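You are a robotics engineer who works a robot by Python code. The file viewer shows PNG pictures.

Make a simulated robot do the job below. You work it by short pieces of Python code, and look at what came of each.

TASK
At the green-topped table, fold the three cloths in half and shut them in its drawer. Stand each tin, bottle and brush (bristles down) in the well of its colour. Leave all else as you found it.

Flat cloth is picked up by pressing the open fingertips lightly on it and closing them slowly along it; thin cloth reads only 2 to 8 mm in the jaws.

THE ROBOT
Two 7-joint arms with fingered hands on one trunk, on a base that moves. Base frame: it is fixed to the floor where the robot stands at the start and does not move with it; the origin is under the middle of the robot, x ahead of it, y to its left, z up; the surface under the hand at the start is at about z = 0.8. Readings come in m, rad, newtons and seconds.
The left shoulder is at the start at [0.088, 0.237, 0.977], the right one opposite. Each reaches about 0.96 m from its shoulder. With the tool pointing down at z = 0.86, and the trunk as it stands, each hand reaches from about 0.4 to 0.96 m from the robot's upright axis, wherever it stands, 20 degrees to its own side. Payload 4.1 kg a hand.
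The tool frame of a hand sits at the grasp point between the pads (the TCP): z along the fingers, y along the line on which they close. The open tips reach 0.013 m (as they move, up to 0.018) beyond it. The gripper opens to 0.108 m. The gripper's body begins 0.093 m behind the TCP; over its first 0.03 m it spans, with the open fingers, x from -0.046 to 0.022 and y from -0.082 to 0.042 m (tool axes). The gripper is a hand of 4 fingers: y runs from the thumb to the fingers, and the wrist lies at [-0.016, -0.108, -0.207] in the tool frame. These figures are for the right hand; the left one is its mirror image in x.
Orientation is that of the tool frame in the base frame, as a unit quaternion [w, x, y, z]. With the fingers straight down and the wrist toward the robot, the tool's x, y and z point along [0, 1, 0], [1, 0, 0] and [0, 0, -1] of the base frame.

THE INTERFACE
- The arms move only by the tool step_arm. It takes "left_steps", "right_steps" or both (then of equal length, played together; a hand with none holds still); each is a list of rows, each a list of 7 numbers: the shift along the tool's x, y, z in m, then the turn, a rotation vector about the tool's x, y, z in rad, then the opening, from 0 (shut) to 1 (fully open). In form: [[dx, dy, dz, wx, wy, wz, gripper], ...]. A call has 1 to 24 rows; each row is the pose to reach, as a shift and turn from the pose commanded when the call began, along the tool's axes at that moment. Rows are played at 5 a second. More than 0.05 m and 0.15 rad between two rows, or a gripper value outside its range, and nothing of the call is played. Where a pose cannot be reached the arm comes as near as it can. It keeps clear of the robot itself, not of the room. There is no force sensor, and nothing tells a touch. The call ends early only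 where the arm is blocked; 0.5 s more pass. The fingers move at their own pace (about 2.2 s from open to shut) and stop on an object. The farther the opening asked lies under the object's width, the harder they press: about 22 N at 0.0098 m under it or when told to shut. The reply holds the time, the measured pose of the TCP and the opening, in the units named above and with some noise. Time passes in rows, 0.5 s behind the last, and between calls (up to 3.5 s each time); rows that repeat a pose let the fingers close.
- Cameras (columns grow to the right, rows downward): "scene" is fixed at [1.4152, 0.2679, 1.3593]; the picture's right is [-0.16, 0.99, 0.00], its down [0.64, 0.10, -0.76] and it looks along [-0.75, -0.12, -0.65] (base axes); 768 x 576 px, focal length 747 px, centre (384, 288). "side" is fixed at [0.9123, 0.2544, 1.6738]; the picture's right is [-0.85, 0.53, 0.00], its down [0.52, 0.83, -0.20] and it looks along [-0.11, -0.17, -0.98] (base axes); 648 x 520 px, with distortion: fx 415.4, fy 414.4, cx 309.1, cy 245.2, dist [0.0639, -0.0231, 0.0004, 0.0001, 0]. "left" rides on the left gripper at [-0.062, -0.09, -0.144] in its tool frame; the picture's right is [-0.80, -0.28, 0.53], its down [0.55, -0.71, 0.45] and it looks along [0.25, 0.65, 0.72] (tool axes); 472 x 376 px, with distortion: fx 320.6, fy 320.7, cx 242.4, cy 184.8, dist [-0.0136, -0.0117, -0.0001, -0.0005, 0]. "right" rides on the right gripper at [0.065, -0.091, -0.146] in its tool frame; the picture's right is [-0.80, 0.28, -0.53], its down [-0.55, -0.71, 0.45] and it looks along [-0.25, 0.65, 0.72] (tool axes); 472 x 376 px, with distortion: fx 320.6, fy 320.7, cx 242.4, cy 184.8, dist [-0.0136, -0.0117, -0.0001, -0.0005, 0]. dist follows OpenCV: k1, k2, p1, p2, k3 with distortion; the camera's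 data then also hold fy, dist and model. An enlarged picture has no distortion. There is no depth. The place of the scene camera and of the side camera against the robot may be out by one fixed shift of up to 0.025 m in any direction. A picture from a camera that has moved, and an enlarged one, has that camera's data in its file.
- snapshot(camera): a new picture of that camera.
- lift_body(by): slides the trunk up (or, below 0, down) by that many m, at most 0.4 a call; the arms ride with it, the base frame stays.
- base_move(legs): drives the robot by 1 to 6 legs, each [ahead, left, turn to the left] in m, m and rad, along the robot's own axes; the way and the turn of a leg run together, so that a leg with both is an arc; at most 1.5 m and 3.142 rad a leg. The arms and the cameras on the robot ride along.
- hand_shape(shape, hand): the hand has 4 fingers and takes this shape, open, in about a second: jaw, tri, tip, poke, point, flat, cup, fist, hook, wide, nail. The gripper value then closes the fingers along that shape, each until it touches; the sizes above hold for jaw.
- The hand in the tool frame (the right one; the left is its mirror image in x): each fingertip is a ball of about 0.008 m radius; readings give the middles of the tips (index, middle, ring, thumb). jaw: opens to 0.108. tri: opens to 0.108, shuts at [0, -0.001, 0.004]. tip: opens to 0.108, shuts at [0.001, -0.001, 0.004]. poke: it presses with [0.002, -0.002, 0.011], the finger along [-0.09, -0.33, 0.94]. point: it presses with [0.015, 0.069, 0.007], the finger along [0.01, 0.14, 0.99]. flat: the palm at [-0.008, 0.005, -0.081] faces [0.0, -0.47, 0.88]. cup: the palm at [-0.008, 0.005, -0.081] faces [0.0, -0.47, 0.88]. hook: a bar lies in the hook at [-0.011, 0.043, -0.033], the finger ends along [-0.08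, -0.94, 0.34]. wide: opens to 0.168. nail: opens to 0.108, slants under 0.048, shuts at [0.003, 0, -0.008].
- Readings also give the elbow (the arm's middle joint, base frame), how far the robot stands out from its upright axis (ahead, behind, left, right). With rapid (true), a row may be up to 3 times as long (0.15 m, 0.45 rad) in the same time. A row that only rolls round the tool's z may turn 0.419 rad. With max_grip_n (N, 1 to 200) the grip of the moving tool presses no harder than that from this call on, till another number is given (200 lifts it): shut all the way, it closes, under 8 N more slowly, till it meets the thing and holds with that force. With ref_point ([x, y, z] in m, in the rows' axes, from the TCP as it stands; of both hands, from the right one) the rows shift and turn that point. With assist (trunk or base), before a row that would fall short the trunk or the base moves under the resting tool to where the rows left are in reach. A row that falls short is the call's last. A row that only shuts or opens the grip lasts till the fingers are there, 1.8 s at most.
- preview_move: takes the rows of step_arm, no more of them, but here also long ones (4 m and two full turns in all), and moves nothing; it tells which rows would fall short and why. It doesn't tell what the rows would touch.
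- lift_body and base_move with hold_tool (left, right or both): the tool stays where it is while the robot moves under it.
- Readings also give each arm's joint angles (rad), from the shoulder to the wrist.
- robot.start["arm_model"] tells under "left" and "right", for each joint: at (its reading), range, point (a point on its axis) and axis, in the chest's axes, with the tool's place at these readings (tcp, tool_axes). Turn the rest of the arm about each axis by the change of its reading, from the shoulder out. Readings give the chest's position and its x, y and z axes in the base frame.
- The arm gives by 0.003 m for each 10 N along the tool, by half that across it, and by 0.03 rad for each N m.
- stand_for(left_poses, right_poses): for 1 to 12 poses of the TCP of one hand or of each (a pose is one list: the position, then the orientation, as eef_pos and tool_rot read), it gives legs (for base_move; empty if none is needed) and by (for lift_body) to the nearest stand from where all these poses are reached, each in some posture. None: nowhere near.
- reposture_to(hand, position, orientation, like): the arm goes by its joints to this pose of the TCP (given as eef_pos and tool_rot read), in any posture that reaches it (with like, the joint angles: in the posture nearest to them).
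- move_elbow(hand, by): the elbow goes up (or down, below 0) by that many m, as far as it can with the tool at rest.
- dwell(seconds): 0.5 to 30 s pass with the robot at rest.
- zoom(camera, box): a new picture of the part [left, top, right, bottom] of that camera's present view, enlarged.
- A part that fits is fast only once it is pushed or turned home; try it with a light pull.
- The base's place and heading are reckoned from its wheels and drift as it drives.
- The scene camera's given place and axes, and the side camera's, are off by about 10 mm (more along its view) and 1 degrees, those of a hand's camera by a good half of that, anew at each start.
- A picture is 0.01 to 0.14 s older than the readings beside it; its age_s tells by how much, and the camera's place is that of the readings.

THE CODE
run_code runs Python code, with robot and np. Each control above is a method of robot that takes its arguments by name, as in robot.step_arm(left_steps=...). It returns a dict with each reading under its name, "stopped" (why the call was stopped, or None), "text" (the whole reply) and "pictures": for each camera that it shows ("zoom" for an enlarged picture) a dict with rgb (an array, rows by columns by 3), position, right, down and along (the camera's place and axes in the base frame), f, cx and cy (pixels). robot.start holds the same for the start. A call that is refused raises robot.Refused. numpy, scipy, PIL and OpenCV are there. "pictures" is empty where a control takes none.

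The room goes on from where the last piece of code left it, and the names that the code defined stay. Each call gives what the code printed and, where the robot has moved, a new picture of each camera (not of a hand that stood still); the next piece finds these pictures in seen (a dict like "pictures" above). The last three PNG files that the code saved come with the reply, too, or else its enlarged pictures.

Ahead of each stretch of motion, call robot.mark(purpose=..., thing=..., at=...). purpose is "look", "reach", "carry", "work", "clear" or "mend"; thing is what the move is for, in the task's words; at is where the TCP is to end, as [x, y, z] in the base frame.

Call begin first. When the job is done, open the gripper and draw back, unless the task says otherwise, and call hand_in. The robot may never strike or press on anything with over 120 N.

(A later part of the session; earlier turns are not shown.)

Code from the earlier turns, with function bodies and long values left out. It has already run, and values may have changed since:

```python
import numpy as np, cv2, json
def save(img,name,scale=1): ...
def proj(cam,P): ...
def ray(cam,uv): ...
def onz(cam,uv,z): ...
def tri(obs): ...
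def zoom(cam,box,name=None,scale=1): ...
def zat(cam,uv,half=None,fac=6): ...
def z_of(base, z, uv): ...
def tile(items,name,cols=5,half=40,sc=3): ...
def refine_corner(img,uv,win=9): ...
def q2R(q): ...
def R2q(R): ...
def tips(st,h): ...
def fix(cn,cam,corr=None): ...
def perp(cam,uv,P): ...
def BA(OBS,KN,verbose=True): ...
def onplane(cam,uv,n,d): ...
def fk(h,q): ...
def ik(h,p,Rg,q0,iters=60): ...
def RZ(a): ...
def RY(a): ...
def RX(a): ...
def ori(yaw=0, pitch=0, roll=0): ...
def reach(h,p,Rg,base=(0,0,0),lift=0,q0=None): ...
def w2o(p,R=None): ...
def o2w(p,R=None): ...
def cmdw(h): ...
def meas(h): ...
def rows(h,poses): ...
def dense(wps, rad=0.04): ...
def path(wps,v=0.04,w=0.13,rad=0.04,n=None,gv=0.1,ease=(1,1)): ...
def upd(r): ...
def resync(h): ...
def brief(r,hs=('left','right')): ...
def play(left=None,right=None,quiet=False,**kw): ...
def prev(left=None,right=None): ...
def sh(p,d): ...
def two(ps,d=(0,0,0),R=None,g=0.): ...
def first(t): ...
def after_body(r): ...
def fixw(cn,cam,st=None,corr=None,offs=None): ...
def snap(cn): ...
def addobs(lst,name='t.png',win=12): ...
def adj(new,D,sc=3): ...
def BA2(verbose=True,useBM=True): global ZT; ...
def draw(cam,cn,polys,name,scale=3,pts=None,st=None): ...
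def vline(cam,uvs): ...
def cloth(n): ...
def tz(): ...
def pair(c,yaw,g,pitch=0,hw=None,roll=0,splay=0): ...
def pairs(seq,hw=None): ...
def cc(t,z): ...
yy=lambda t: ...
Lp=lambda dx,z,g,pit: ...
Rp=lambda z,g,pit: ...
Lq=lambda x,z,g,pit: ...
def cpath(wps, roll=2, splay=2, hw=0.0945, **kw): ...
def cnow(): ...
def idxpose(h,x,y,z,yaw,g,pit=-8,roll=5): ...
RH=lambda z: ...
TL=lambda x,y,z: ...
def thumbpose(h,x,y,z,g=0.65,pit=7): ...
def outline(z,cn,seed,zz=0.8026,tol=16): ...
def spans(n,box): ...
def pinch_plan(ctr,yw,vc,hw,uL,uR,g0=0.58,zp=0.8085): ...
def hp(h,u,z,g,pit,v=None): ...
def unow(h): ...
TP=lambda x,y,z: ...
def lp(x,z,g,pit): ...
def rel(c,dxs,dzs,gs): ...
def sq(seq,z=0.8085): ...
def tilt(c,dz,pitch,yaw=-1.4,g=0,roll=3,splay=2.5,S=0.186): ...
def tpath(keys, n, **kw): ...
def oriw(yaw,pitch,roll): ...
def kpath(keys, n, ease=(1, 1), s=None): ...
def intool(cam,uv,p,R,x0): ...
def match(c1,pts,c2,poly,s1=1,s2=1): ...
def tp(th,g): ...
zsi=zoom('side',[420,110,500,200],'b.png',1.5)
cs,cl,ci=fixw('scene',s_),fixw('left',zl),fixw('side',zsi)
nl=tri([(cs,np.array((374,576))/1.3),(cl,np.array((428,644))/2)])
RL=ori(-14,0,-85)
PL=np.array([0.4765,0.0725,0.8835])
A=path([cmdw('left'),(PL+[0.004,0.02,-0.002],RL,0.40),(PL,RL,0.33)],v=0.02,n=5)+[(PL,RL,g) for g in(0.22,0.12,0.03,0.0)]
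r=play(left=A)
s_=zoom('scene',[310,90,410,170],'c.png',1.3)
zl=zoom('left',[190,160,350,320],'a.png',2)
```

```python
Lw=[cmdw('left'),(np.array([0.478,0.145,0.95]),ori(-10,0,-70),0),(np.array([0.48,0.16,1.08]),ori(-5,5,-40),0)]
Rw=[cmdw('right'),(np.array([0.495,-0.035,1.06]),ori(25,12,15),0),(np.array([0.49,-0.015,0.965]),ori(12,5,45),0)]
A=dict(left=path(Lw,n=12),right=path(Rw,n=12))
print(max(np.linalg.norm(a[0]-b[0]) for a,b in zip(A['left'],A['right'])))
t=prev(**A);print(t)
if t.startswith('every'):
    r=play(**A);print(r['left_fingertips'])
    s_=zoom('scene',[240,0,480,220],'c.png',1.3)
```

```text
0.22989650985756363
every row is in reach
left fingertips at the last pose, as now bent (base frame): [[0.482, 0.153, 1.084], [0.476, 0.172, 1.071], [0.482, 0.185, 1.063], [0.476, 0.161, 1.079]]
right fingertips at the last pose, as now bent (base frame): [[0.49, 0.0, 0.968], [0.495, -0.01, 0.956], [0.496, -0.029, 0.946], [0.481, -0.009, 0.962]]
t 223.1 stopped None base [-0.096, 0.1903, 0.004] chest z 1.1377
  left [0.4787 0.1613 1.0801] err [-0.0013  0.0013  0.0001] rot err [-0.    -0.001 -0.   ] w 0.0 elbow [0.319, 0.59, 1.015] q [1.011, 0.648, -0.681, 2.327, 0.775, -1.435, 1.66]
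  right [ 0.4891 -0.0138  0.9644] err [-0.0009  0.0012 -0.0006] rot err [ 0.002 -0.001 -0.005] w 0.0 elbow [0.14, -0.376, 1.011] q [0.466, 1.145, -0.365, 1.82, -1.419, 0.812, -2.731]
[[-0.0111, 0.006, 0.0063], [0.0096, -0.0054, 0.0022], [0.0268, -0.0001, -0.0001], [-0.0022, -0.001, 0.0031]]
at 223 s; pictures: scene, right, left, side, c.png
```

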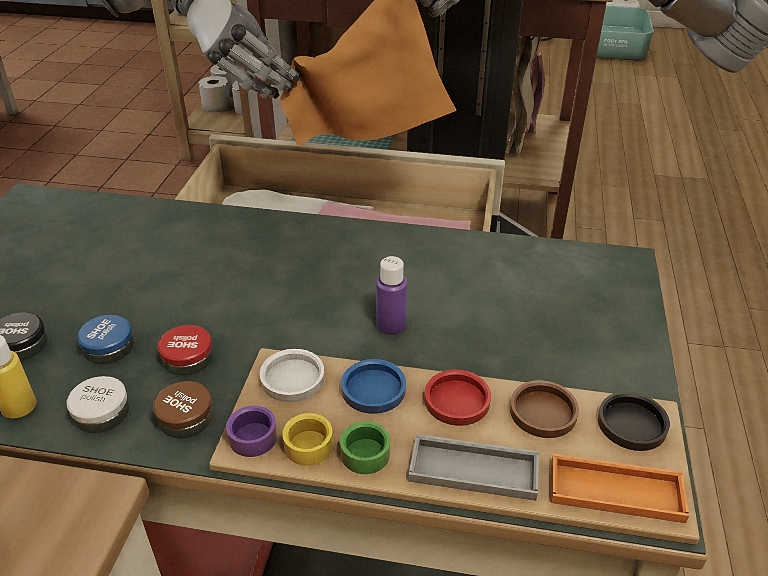

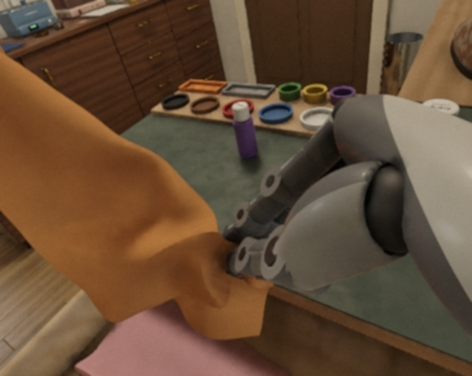

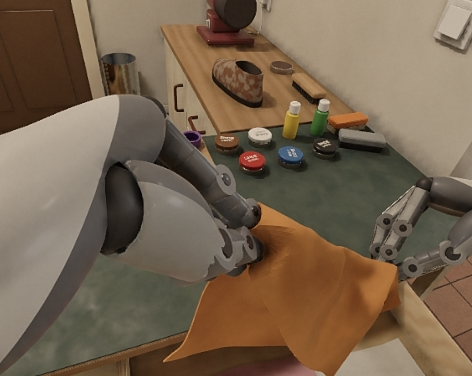

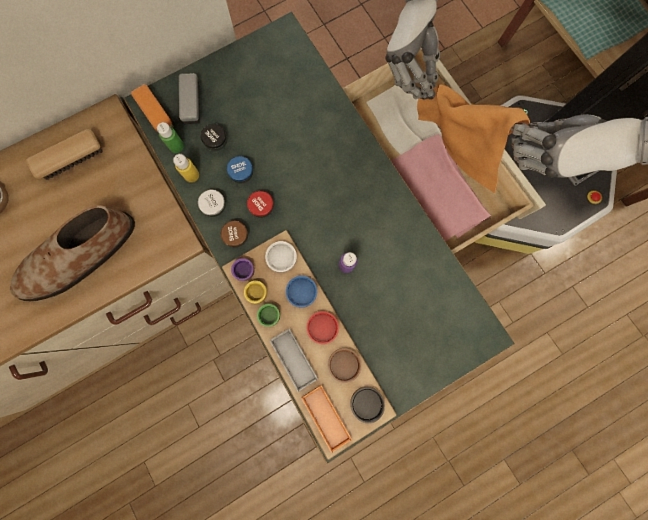

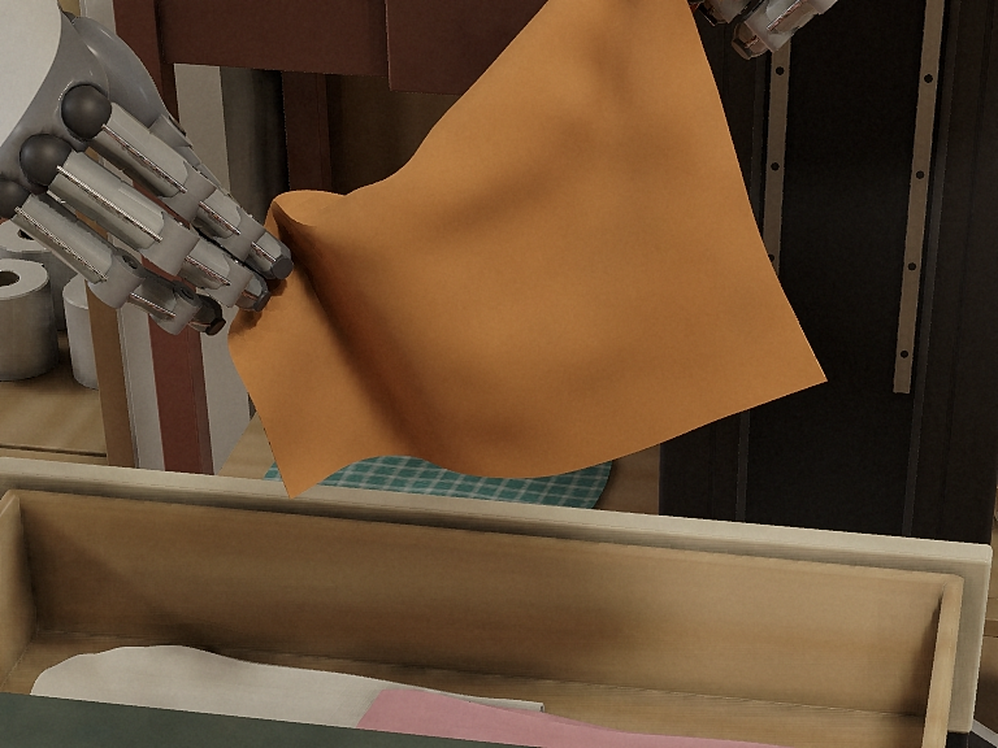

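```python
zoom('left',[205,175,325,285],'a.png',2);zoom('side',[490,100,570,180],'b.png',1.5);zoom('scene',[380,0,470,50],'c.png');None
```

```text
at 226 s; pictures: a.png, b.png, c.png
```

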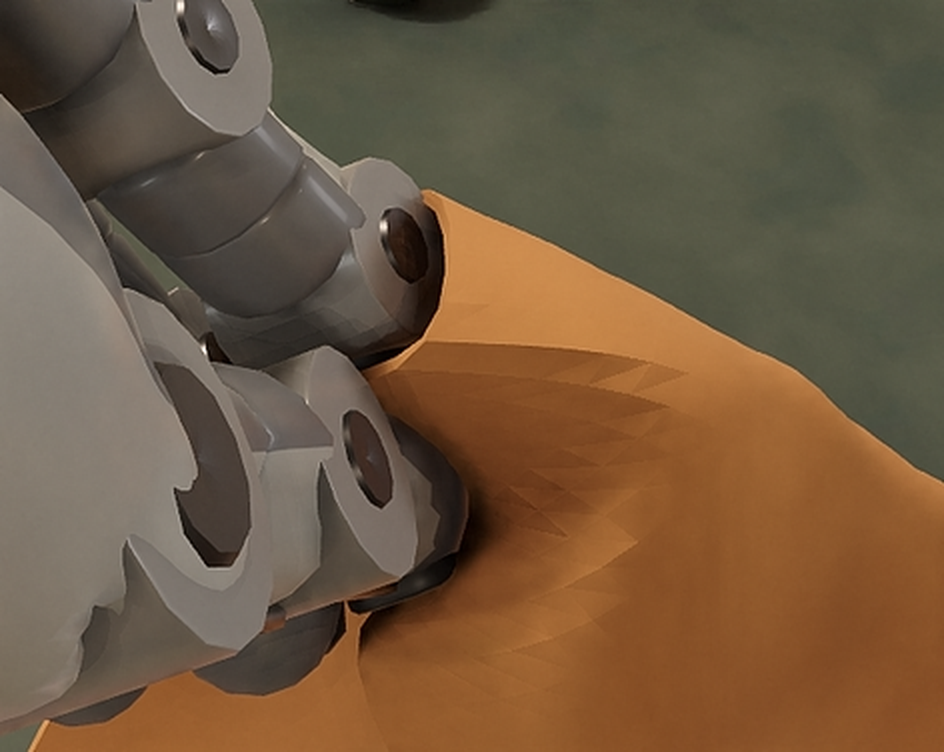

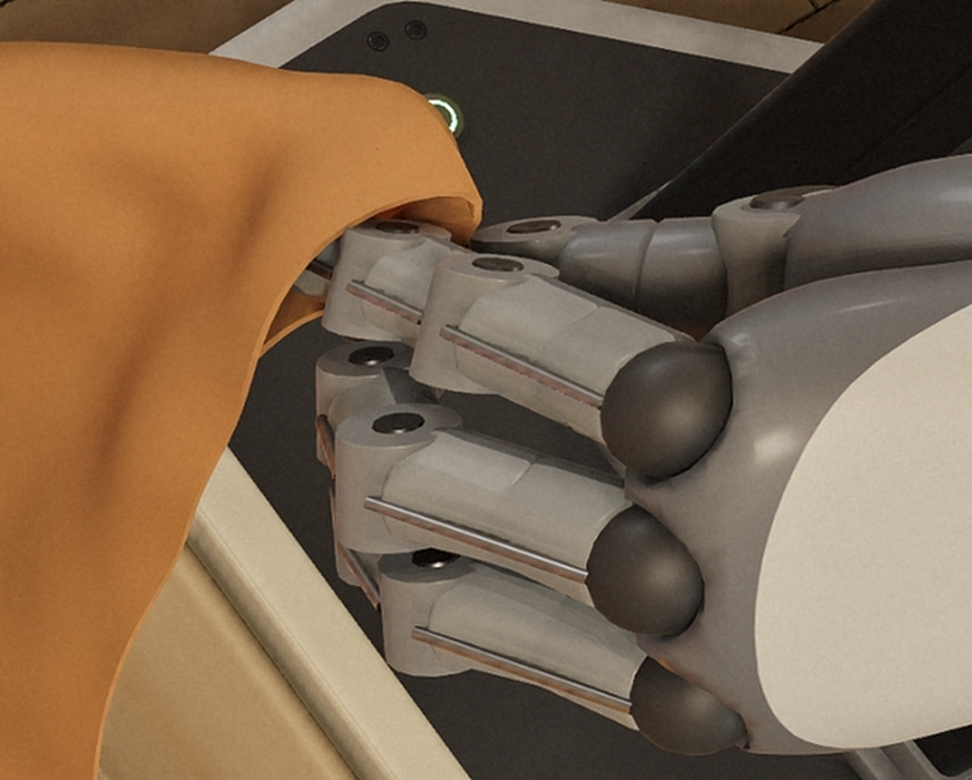

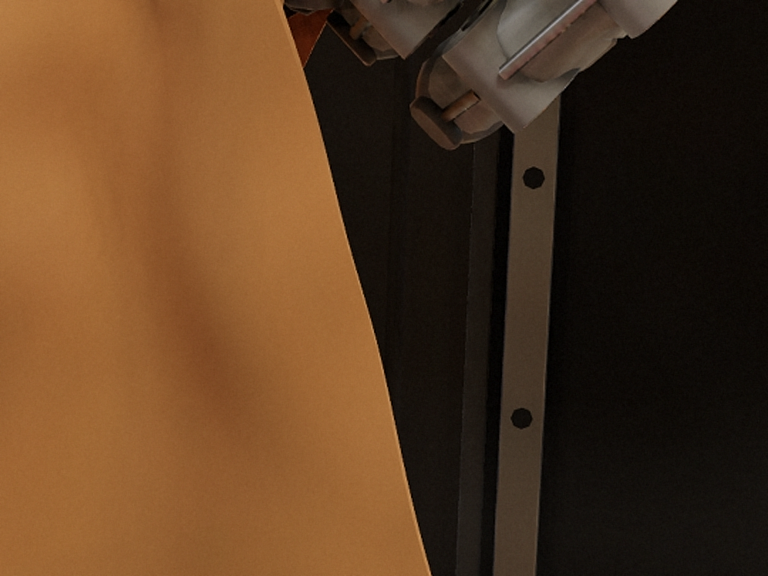

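```python
p0,R0,_=cmdw('right')
for yw,pit,rl in((10,0,80),(0,0,80),(0,20,80),(0,0,60)):
    Rw=[(p0,R0,0),(p0+[0,-0.008,0.004],R0,0.35),(np.array([0.49,-0.07,0.95]),ori((12+yw)/2,pit/2,(45+rl)/2),0.45),(np.array([0.485,-0.06,0.875]),ori(yw,pit,rl),0.45)]
    Lw=[cmdw('left'),(np.array([0.48,0.15,1.10]),ori(-5,10,25),0)]
    AR=path(Rw,v=0.03,gv=0.15,ease=(0,1));AL=[cmdw('left')]*2+path(Lw,w=0.13)
    N=max(len(AR),len(AL));AR+=[AR[-1]]*(N-len(AR));AL+=[AL[-1]]*(N-len(AL))
    print(yw,pit,rl,N,prev(left=AL,right=AR).split('\n')[0])
```

```text
10 0 80 13 right hand would fall short: row 9, 10, 11, 12 (row 9: joint 7 at its end (1 is at the shoulder); short by 0.007 m and 0.035 rad; another posture of the arm reaches the last pose; with assist the robot looks for a place from which the rows are in reach)
0 0 80 13 every row is in reach
0 20 80 13 right hand would fall short: row 6, 7, 8, 9, 10, 11, 12, 13 (row 6: joint 7 at its end (1 is at the shoulder); short by 0.012 m and 0.07 rad; another posture of the arm reaches the last pose; with assist the robot looks for a place from which the rows are in reach)
0 0 60 13 every row is in reach
at 226 s; pictures: scene, side
```

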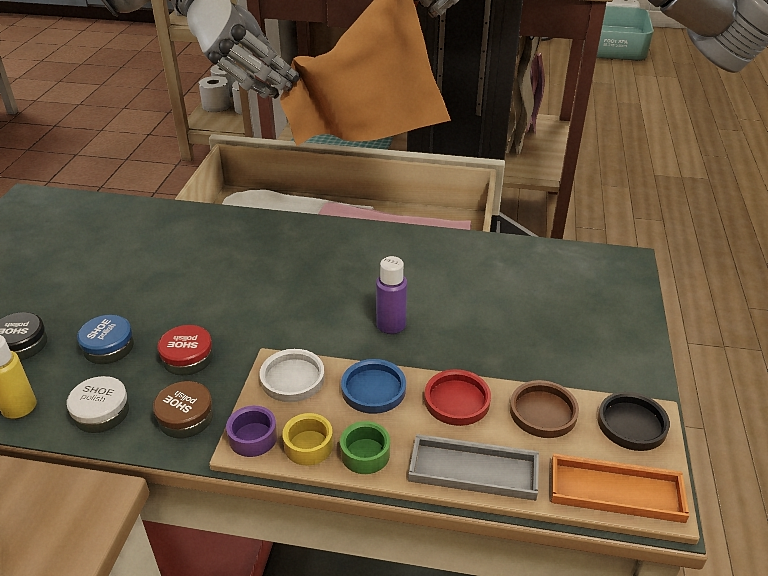

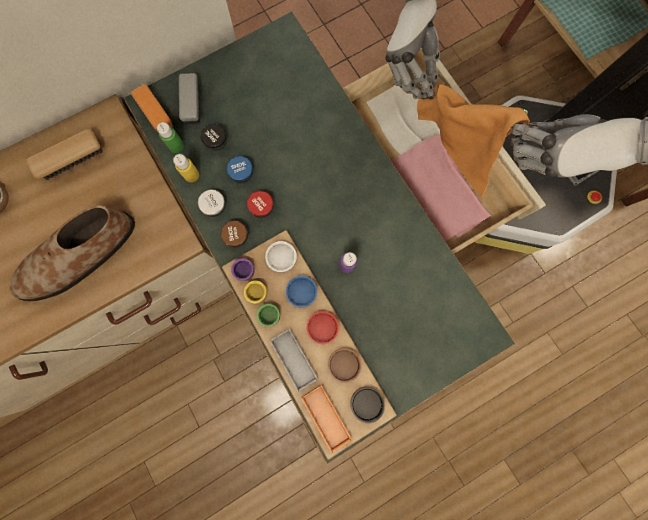

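```python
Rw=[(p0,R0,0),(p0+[0,-0.008,0.004],R0,0.35),(np.array([0.49,-0.07,0.95]),ori(6,0,62),0.45),(np.array([0.485,-0.06,0.89]),ori(0,0,80),0.45)]
Lw=[cmdw('left'),(np.array([0.48,0.15,1.11]),ori(-5,10,25),0)]
AR=path(Rw,v=0.03,gv=0.15,ease=(0,1));AL=[cmdw('left')]*2+path(Lw,w=0.13)
r=play(left=AL,right=AR);print(r['left_fingertips'])
s_=zoom('scene',[260,0,500,230],'c.png',1.3)
```

```text
t 229.1 stopped None base [-0.096, 0.1903, 0.004] chest z 1.1377
  left [0.4798 0.1512 1.1101] err [-0.0002  0.0012  0.0001] rot err [ 0.001 -0.001 -0.003] w 0.0 elbow [0.351, 0.437, 1.319] q [1.944, 0.524, -1.428, 2.058, 1.178, -1.881, 1.653]
  right [ 0.4843 -0.0581  0.8889] err [-0.0007  0.0019 -0.0011] rot err [ 0.004  0.004 -0.001] w 0.0467 elbow [0.051, -0.28, 0.841] q [0.091, 0.665, -0.017, 1.6, -1.162, 0.883, -3.002]
[[-0.0113, 0.0073, 0.0052], [0.0095, -0.0042, 0.0014], [0.0268, -0.0001, -0.0001], [-0.0016, -0.0003, 0.0024]]
at 229 s; pictures: scene, right, left, side, c.png
```

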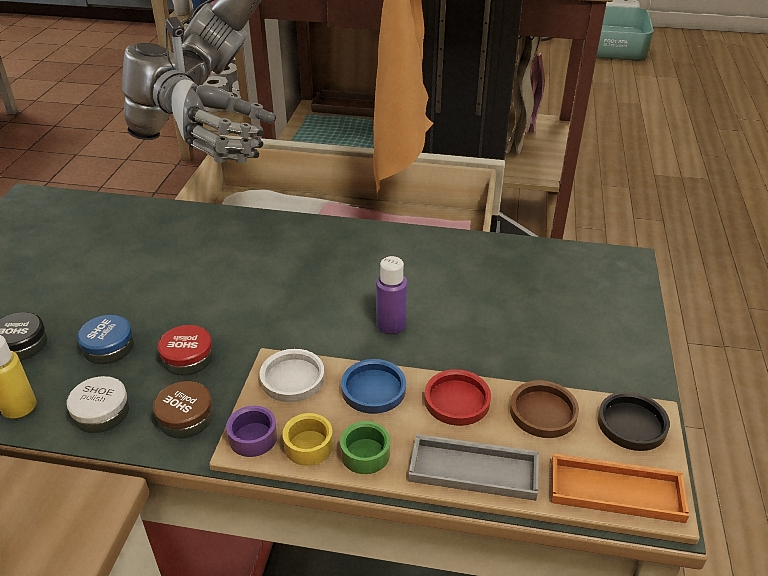

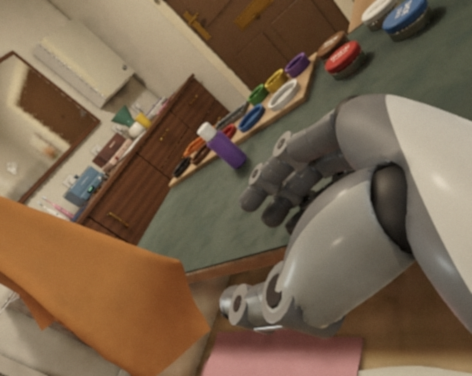

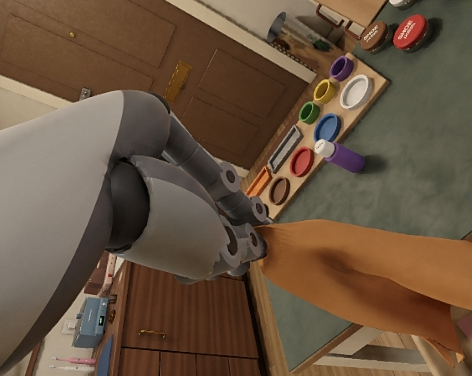

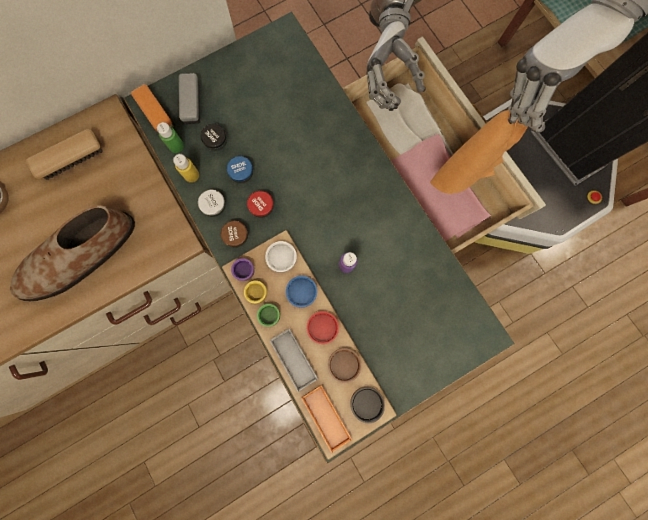

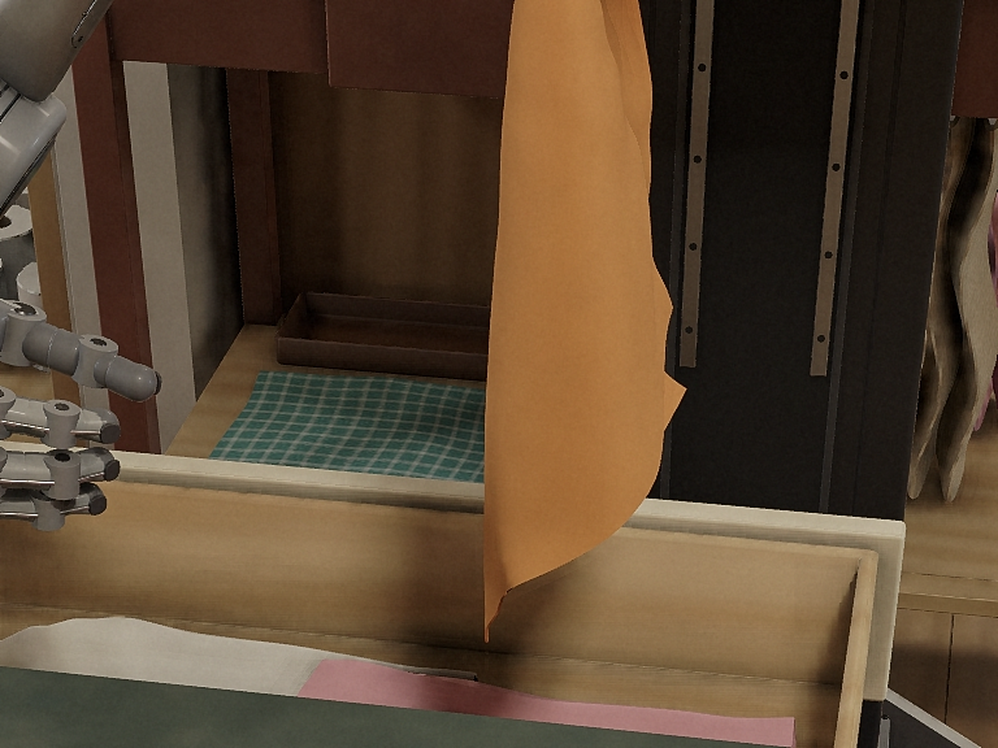

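```python
s_=zoom('scene',[340,20,470,200]);zl=zoom('left',[240,190,472,376],'a.png',2);zr=zoom('right',[0,180,240,376],'b.png',2);zsi=zoom('side',[420,95,540,205],'c.png',1.5)
```

```text
at 234 s; pictures: a.png, b.png, c.png
```

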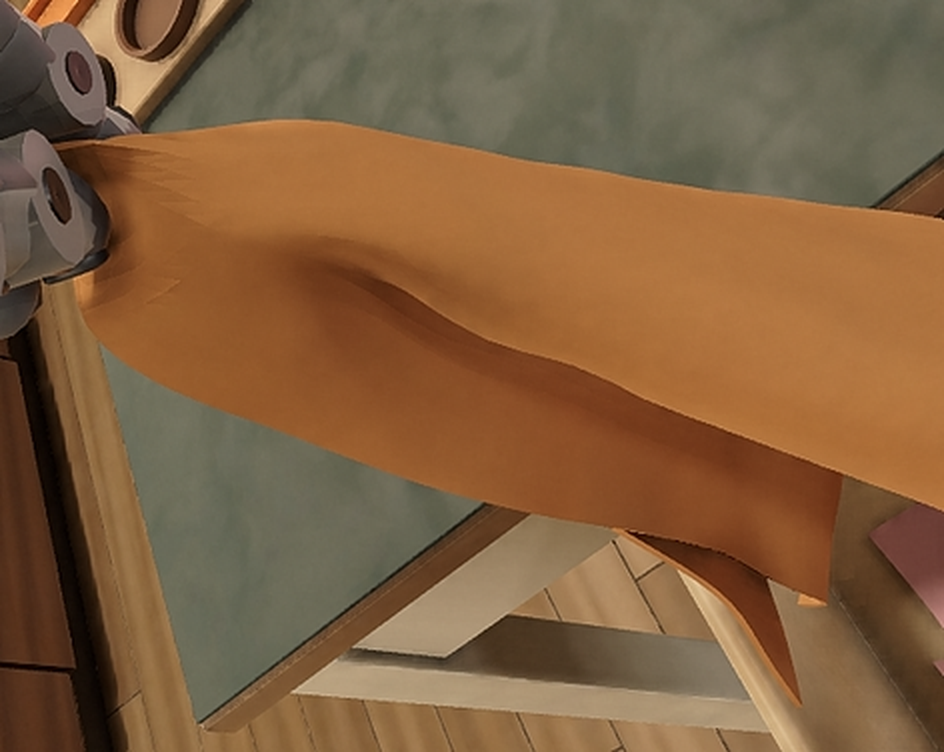

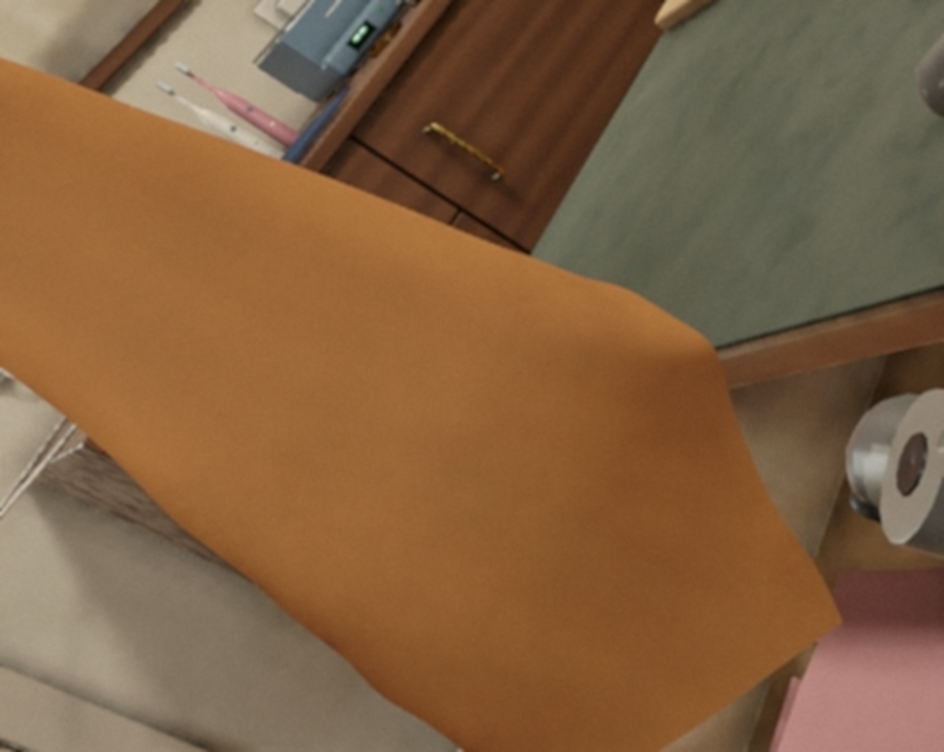

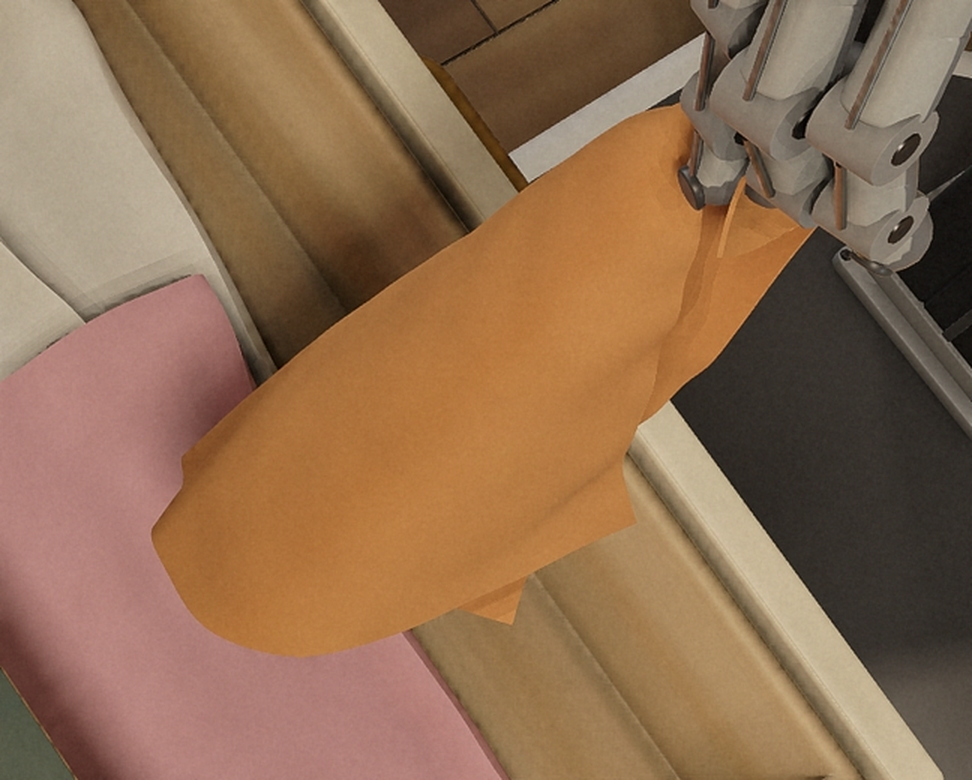

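```python
cs,cl,cr,ci=fixw('scene',s_),fixw('left',zl),fixw('right',zr),fixw('side',zsi)
print('A',tri([(ci,np.array((635,521))/1.5),(cl,np.array((802,707))/2)]))
print('B',tri([(ci,np.array((511,625))/1.5),(cl,np.array((826,602))/2)]))
print('bottom',tri([(ci,np.array((183,460))/1.5),(cr,np.array((841,622))/2)]))
from PIL import Image
Image.fromarray(s_['rgb']).resize((1152,864)).save('c.png')
for p in (tri([(ci,np.array((635,521))/1.5),(cl,np.array((802,707))/2)])[0],tri([(ci,np.array((511,625))/1.5),(cl,np.array((826,602))/2)])[0]): print(proj(cs,p)*1.5)
```

```text
A (array([0.4371, 0.1834, 0.9166]), [0.0013311970137005115, 0.0013311970137003962])
B (array([0.4623, 0.1856, 0.8759]), [0.0002748566292114493, 0.0002748566292114006])
bottom (array([0.471 , 0.0784, 0.7922]), [0.0009554026916237992, 0.0009554026916237279])
[[715.6232 405.7021]]
[[708.3089 572.1398]]
at 234 s; pictures: c.png
```

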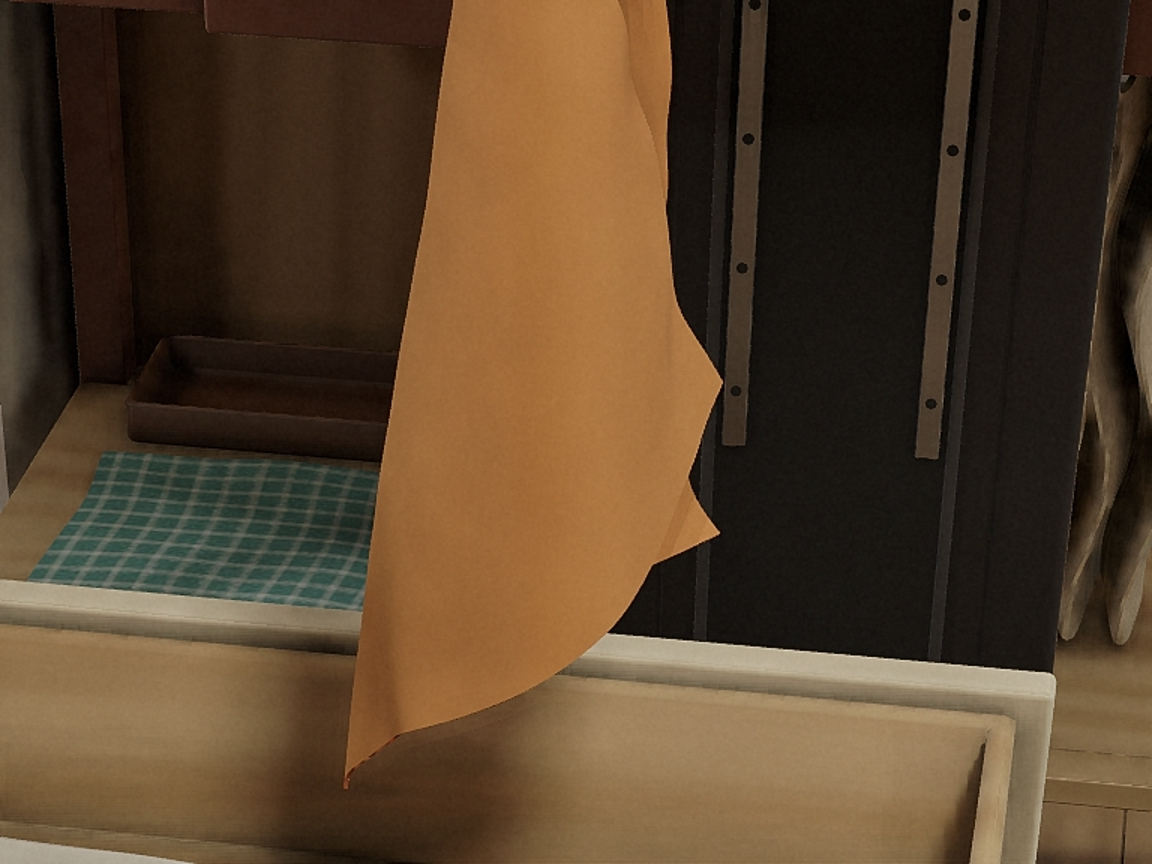

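```python
Lw=[cmdw('left'),(np.array([0.485,0.13,1.115]),ori(10,0,-55),0)]
AL=path(Lw,w=0.14)
t=prev(left=AL);print(len(AL),t)
if t.startswith('every'):
    r=play(left=AL);print(r['left_fingertips'])
    s_=zoom('scene',[290,0,490,210],'c.png',1.3)
```

```text
12 every row is in reach
left fingertips at the last pose, as now bent (base frame): [[0.493, 0.125, 1.121], [0.478, 0.139, 1.106], [0.481, 0.15, 1.093], [0.484, 0.132, 1.116]]
t 238.7 stopped None base [-0.096, 0.1903, 0.004] chest z 1.1366
  left [0.4837 0.1313 1.1154] err [-0.0013  0.0013  0.0004] rot err [ 0.    -0.     0.003] w 0.0 elbow [0.33, 0.621, 1.132] q [1.304, 0.848, -1.087, 2.354, 0.576, -1.208, 2.414]
[[-0.0111, 0.0054, 0.0054], [0.0105, -0.0053, 0.0012], [0.0268, -0.0001, -0.0001], [-0.0016, -0.0003, 0.0024]]
at 239 s; pictures: scene, left, side, c.png
```

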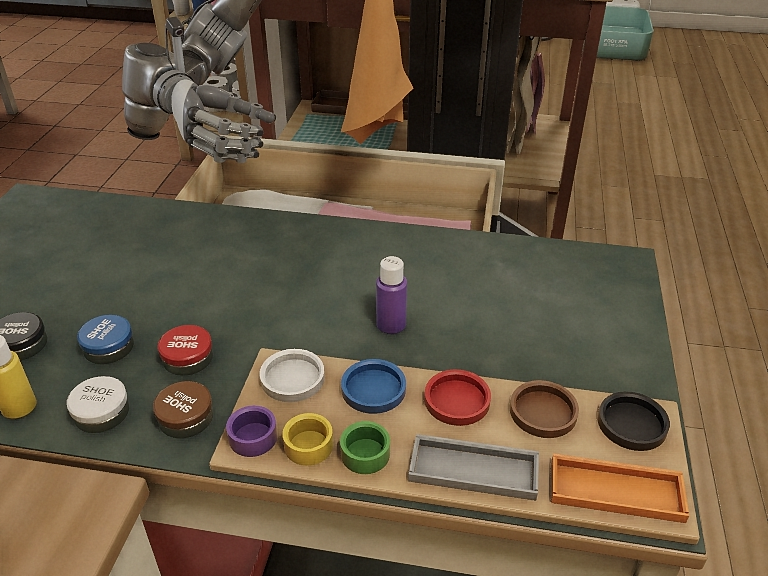

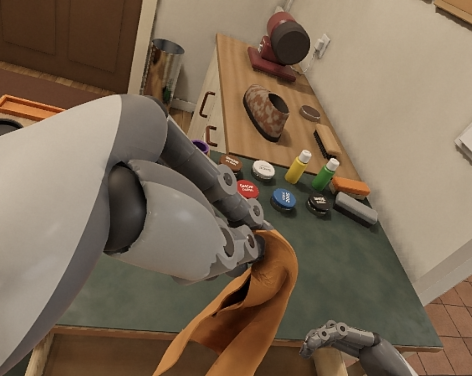

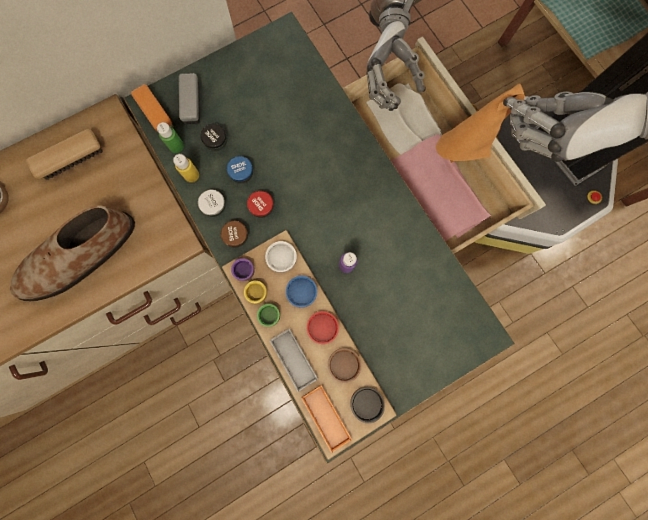

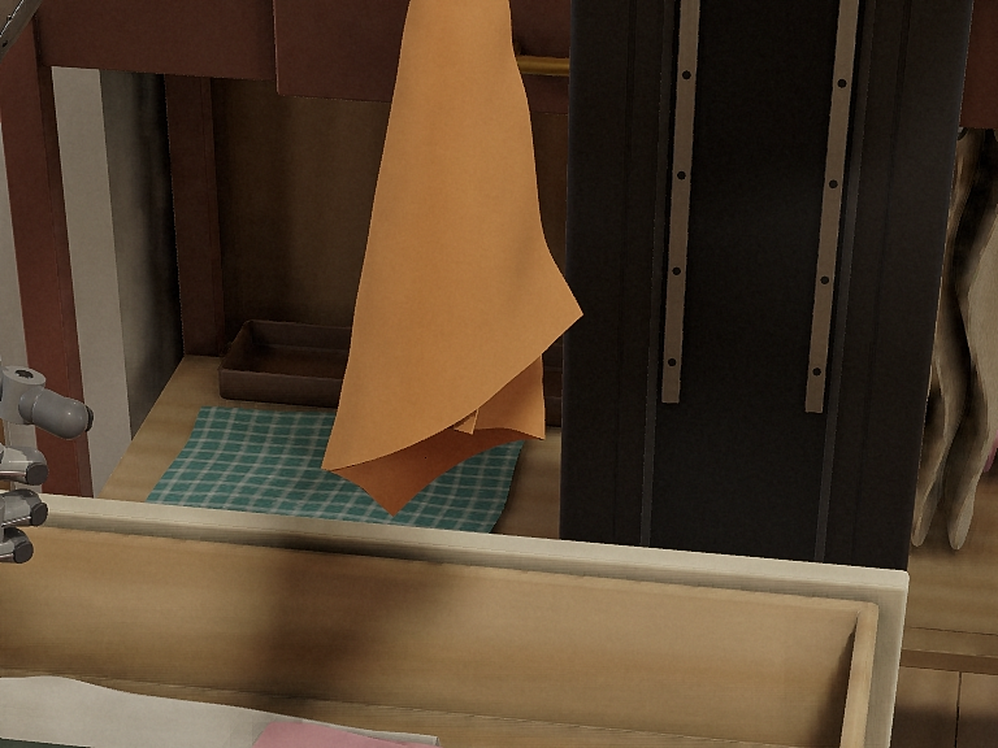

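```python
def ok(**k):
    t=prev(**k).split('\n')[0];return 'OK' if t.startswith('every') else t[:150]
def lin(h,p,R,g,n=8): return path([cmdw(h),(np.array(p,float),R,g)],n=n,ease=(0,0))
for P in((0.53,0.1,1.12),(0.58,0.05,1.12)):
  for yw,pit,rl in((100,0,-55),(100,0,-85),(120,0,-85),(60,0,-20),(70,10,0),(50,10,10),(35,10,25),(90,20,-30),(-135,0,0),(-170,0,0)):
    print(P,yw,pit,rl,ok(left=lin('left',P,ori(yw,pit,rl),0)))
for P in((0.47,0.08,0.95),(0.52,0.03,0.95)):
  for yw,pit,rl in((-45,0,85),(-60,0,85),(-90,0,85),(-90,0,70)):
    print('R',P,yw,pit,rl,ok(right=lin('right',P,ori(yw,pit,rl),0.4)))
```

```text
(0.53, 0.1, 1.12) 100 0 -55 left hand would fall short: row 4, 5, 6, 7, 8 (row 4: joint 6, 7 at its end (1 is at the shoulder); short by 0.002 m and 0.07 rad; another posture of 
(0.53, 0.1, 1.12) 100 0 -85 left hand would fall short: row 8 (row 8: the arm would meet the robot's body; short by 0.008 m and 0.244 rad; the last pose is in reach with the trun
(0.53, 0.1, 1.12) 120 0 -85 left hand would fall short: row 6, 7, 8 (row 6: the arm would meet the robot's body; short by 0.005 m and 0.175 rad; no clear posture reaches the last
(0.53, 0.1, 1.12) 60 0 -20 OK
(0.53, 0.1, 1.12) 70 10 0 OK
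(0.53, 0.1, 1.12) 50 10 10 OK
(0.53, 0.1, 1.12) 35 10 25 OK
(0.53, 0.1, 1.12) 90 20 -30 left hand would fall short: row 5, 6, 7, 8 (row 5: joint 6, 7 at its end (1 is at the shoulder); short by 0.001 m and 0.052 rad; the last pose is in r
(0.53, 0.1, 1.12) -135 0 0 OK
(0.53, 0.1, 1.12) -170 0 0 left hand would fall short: row 8 (row 8: joint 3, 6 at its end (1 is at the shoulder); short by 0.008 m and 0.401 rad; the last pose is in reach with
(0.58, 0.05, 1.12) 100 0 -55 left hand would fall short: row 5, 6, 7, 8 (row 5: joint 6, 7 at its end (1 is at the shoulder); short by 0.015 m and 0.209 rad; another posture of th
(0.58, 0.05, 1.12) 100 0 -85 left hand would fall short: row 8 (row 8: the arm would meet the robot's body; short by 0.016 m and 0.209 rad; no clear posture reaches the last pose 
(0.58, 0.05, 1.12) 120 0 -85 left hand would fall short: row 6, 7, 8 (row 6: the arm would meet the robot's body; short by 0.009 m and 0.14 rad; no clear posture reaches the last 
(0.58, 0.05, 1.12) 60 0 -20 OK
(0.58, 0.05, 1.12) 70 10 0 left hand would fall short: row 8 (row 8: the arm would meet the robot's body; short by 0.007 m and 0.087 rad; the last pose is in reach with the trun
(0.58, 0.05, 1.12) 50 10 10 OK
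(0.58, 0.05, 1.12) 35 10 25 left hand would fall short: row 8 (row 8: the arm would meet the robot's body; short by 0.004 m and 0.052 rad; the last pose is in reach with the trun
(0.58, 0.05, 1.12) 90 20 -30 left hand would fall short: row 8 (row 8: the arm would meet the robot's body; short by 0.009 m and 0.105 rad; the last pose is in reach with the trun
(0.58, 0.05, 1.12) -135 0 0 left hand would fall short: row 8 (row 8: the arm is stretched; short by 0.013 m and 0.209 rad; no clear posture reaches the last pose from here; it d
(0.58, 0.05, 1.12) -170 0 0 left hand would fall short: row 6, 7, 8 (row 6: joint 3 at its end (1 is at the shoulder); short by 0.007 m and 0.14 rad; no clear posture reaches the
R (0.47, 0.08, 0.95) -45 0 85 OK
R (0.47, 0.08, 0.95) -60 0 85 right hand would fall short: row 7, 8 (row 7: the arm would meet the robot's body; short by 0.007 m and 0.052 rad; another posture of the arm reaches 
R (0.47, 0.08, 0.95) -90 0 85 right hand would fall short: row 5, 6, 7, 8 (row 5: the arm would meet the robot's body; short by 0.005 m and 0.052 rad; another posture of the arm re
R (0.47, 0.08, 0.95) -90 0 70 right hand would fall short: row 5, 6, 7, 8 (row 5: the arm would meet the robot's body; short by 0.01 m and 0.105 rad; another posture of the arm rea
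R (0.52, 0.03, 0.95) -45 0 85 OK
R (0.52, 0.03, 0.95) -60 0 85 right hand would fall short: row 8 (row 8: the arm would meet the robot's body; short by 0.013 m and 0.122 rad; another posture of the arm reaches the
R (0.52, 0.03, 0.95) -90 0 85 right hand would fall short: row 6, 7, 8 (row 6: the arm would meet the robot's body; short by 0.014 m and 0.209 rad; another posture of the arm reach
R (0.52, 0.03, 0.95) -90 0 70 right hand would fall short: row 5, 6, 7, 8 (row 5: the arm would meet the robot's body; short by 0.004 m and 0.07 rad; another posture of the arm rea
at 241 s; pictures: scene, side
```

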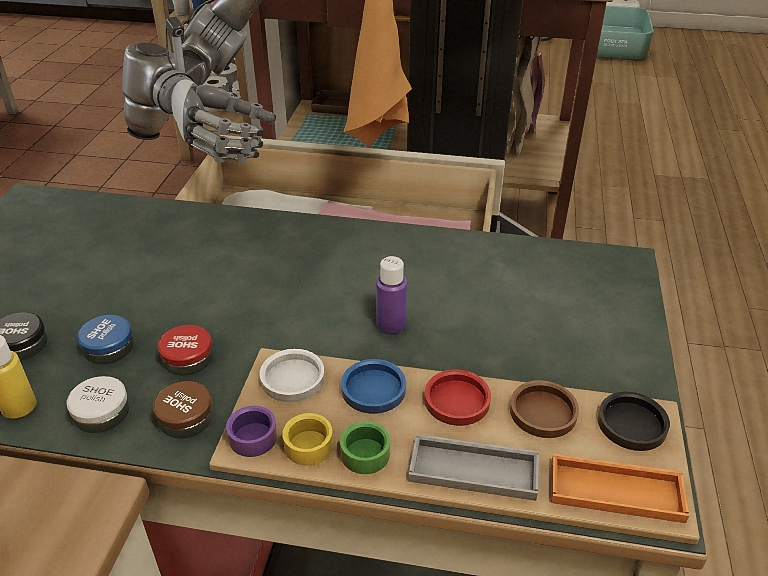

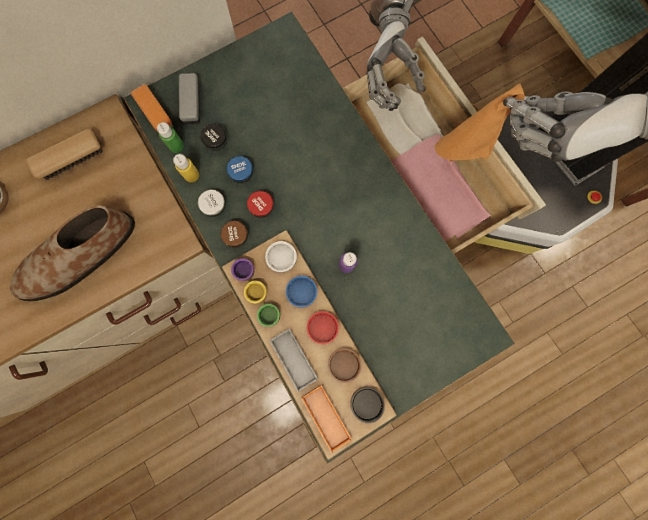

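```python
for P in((0.55,0.1,1.15),(0.53,0.1,1.15),(0.55,0.15,1.15)):
  for yw,pit,rl in((60,10,5),(70,10,0),(55,20,10),(65,20,0)):
    print(P,yw,pit,rl,ok(left=lin('left',P,ori(yw,pit,rl),0)))
for P in((0.45,0.0,0.96),(0.50,0.06,0.96),(0.50,0.11,0.96)):
  for yw,pit,rl in((-35,0,85),(-45,0,85),(-50,0,70),(-50,0,95)):
    print('R',P,yw,pit,rl,ok(right=lin('right',P,ori(yw,pit,rl),0.4)))
```

```text
(0.55, 0.1, 1.15) 60 10 5 OK
(0.55, 0.1, 1.15) 70 10 0 OK
(0.55, 0.1, 1.15) 55 20 10 OK
(0.55, 0.1, 1.15) 65 20 0 OK
(0.53, 0.1, 1.15) 60 10 5 OK
(0.53, 0.1, 1.15) 70 10 0 OK
(0.53, 0.1, 1.15) 55 20 10 OK
(0.53, 0.1, 1.15) 65 20 0 OK
(0.55, 0.15, 1.15) 60 10 5 OK
(0.55, 0.15, 1.15) 70 10 0 OK
(0.55, 0.15, 1.15) 55 20 10 OK
(0.55, 0.15, 1.15) 65 20 0 OK
R (0.45, 0.0, 0.96) -35 0 85 OK
R (0.45, 0.0, 0.96) -45 0 85 OK
R (0.45, 0.0, 0.96) -50 0 70 OK
R (0.45, 0.0, 0.96) -50 0 95 OK
R (0.5, 0.06, 0.96) -35 0 85 OK
R (0.5, 0.06, 0.96) -45 0 85 OK
R (0.5, 0.06, 0.96) -50 0 70 right hand would fall short: row 8 (row 8: joint 5 at its end (1 is at the shoulder); short by 0.015 m and 0.105 rad; another posture of the arm reach
R (0.5, 0.06, 0.96) -50 0 95 OK
R (0.5, 0.11, 0.96) -35 0 85 OK
R (0.5, 0.11, 0.96) -45 0 85 right hand would fall short: row 8 (row 8: the arm would meet the robot's body; short by 0.008 m and 0.035 rad; another posture of the arm reaches the
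R (0.5, 0.11, 0.96) -50 0 70 right hand would fall short: row 7, 8 (row 7: joint 5 at its end (1 is at the shoulder); short by 0.01 m and 0.052 rad; another posture of the arm rea
R (0.5, 0.11, 0.96) -50 0 95 right hand would fall short: row 8 (row 8: the arm would meet the robot's body; short by 0.012 m and 0.052 rad; another posture of the arm reaches the
at 241 s; pictures: scene, side
```

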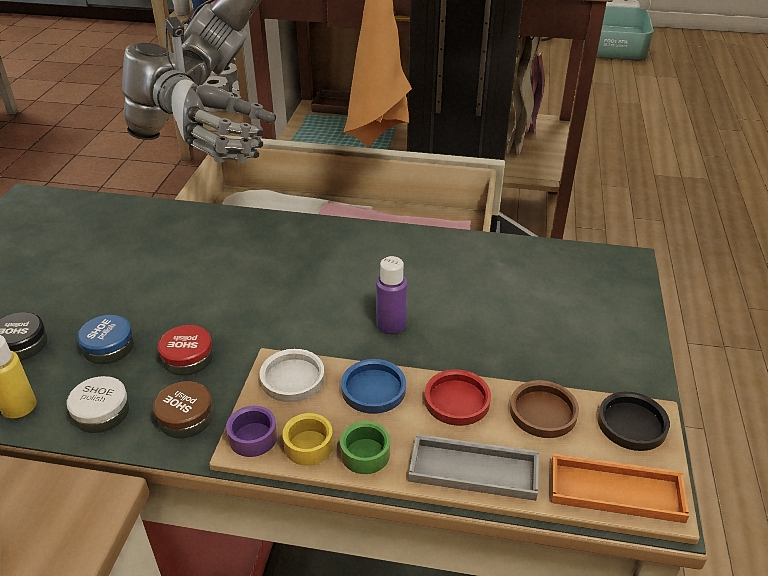

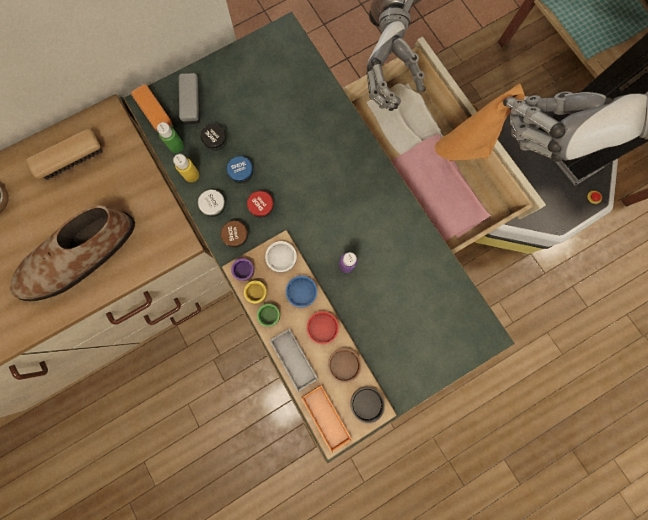

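```python
AL=path([cmdw('left'),(np.array([0.55,0.1,1.15]),ori(65,15,3),0)],w=0.14)
AR=path([cmdw('right'),(np.array([0.45,-0.02,0.95]),ori(-40,0,85),0.45)],n=len(AL))
t=ok(left=AL,right=AR);print(len(AL),t)
if t=='OK':
    r=play(left=AL,right=AR);print(r['left_fingertips'])
    s_=zoom('scene',[260,0,460,210],'c.png',1.3)
```

```text
13 OK
t 245.2 stopped None base [-0.096, 0.1903, 0.004] chest z 1.1386
  left [0.5488 0.101  1.1499] err [-0.0012  0.001  -0.0001] rot err [-0.001 -0.002 -0.006] w 0.0 elbow [0.296, 0.26, 1.349] q [2.215, 0.105, -1.733, 1.117, 1.749, -2.016, 2.318]
  right [ 0.449  -0.0186  0.9492] err [-0.001   0.0014 -0.0008] rot err [ 0.001  0.001 -0.004] w 0.0467 elbow [-0.045, -0.172, 0.777] q [-0.147, 0.319, 0.182, 2.299, -2.468, 0.684, -1.838]
[[-0.0108, 0.0064, 0.0051], [0.0105, -0.0053, 0.0012], [0.0268, -0.0001, -0.0001], [-0.0016, -0.0003, 0.0024]]
at 245 s; pictures: scene, right, left, side, c.png
```

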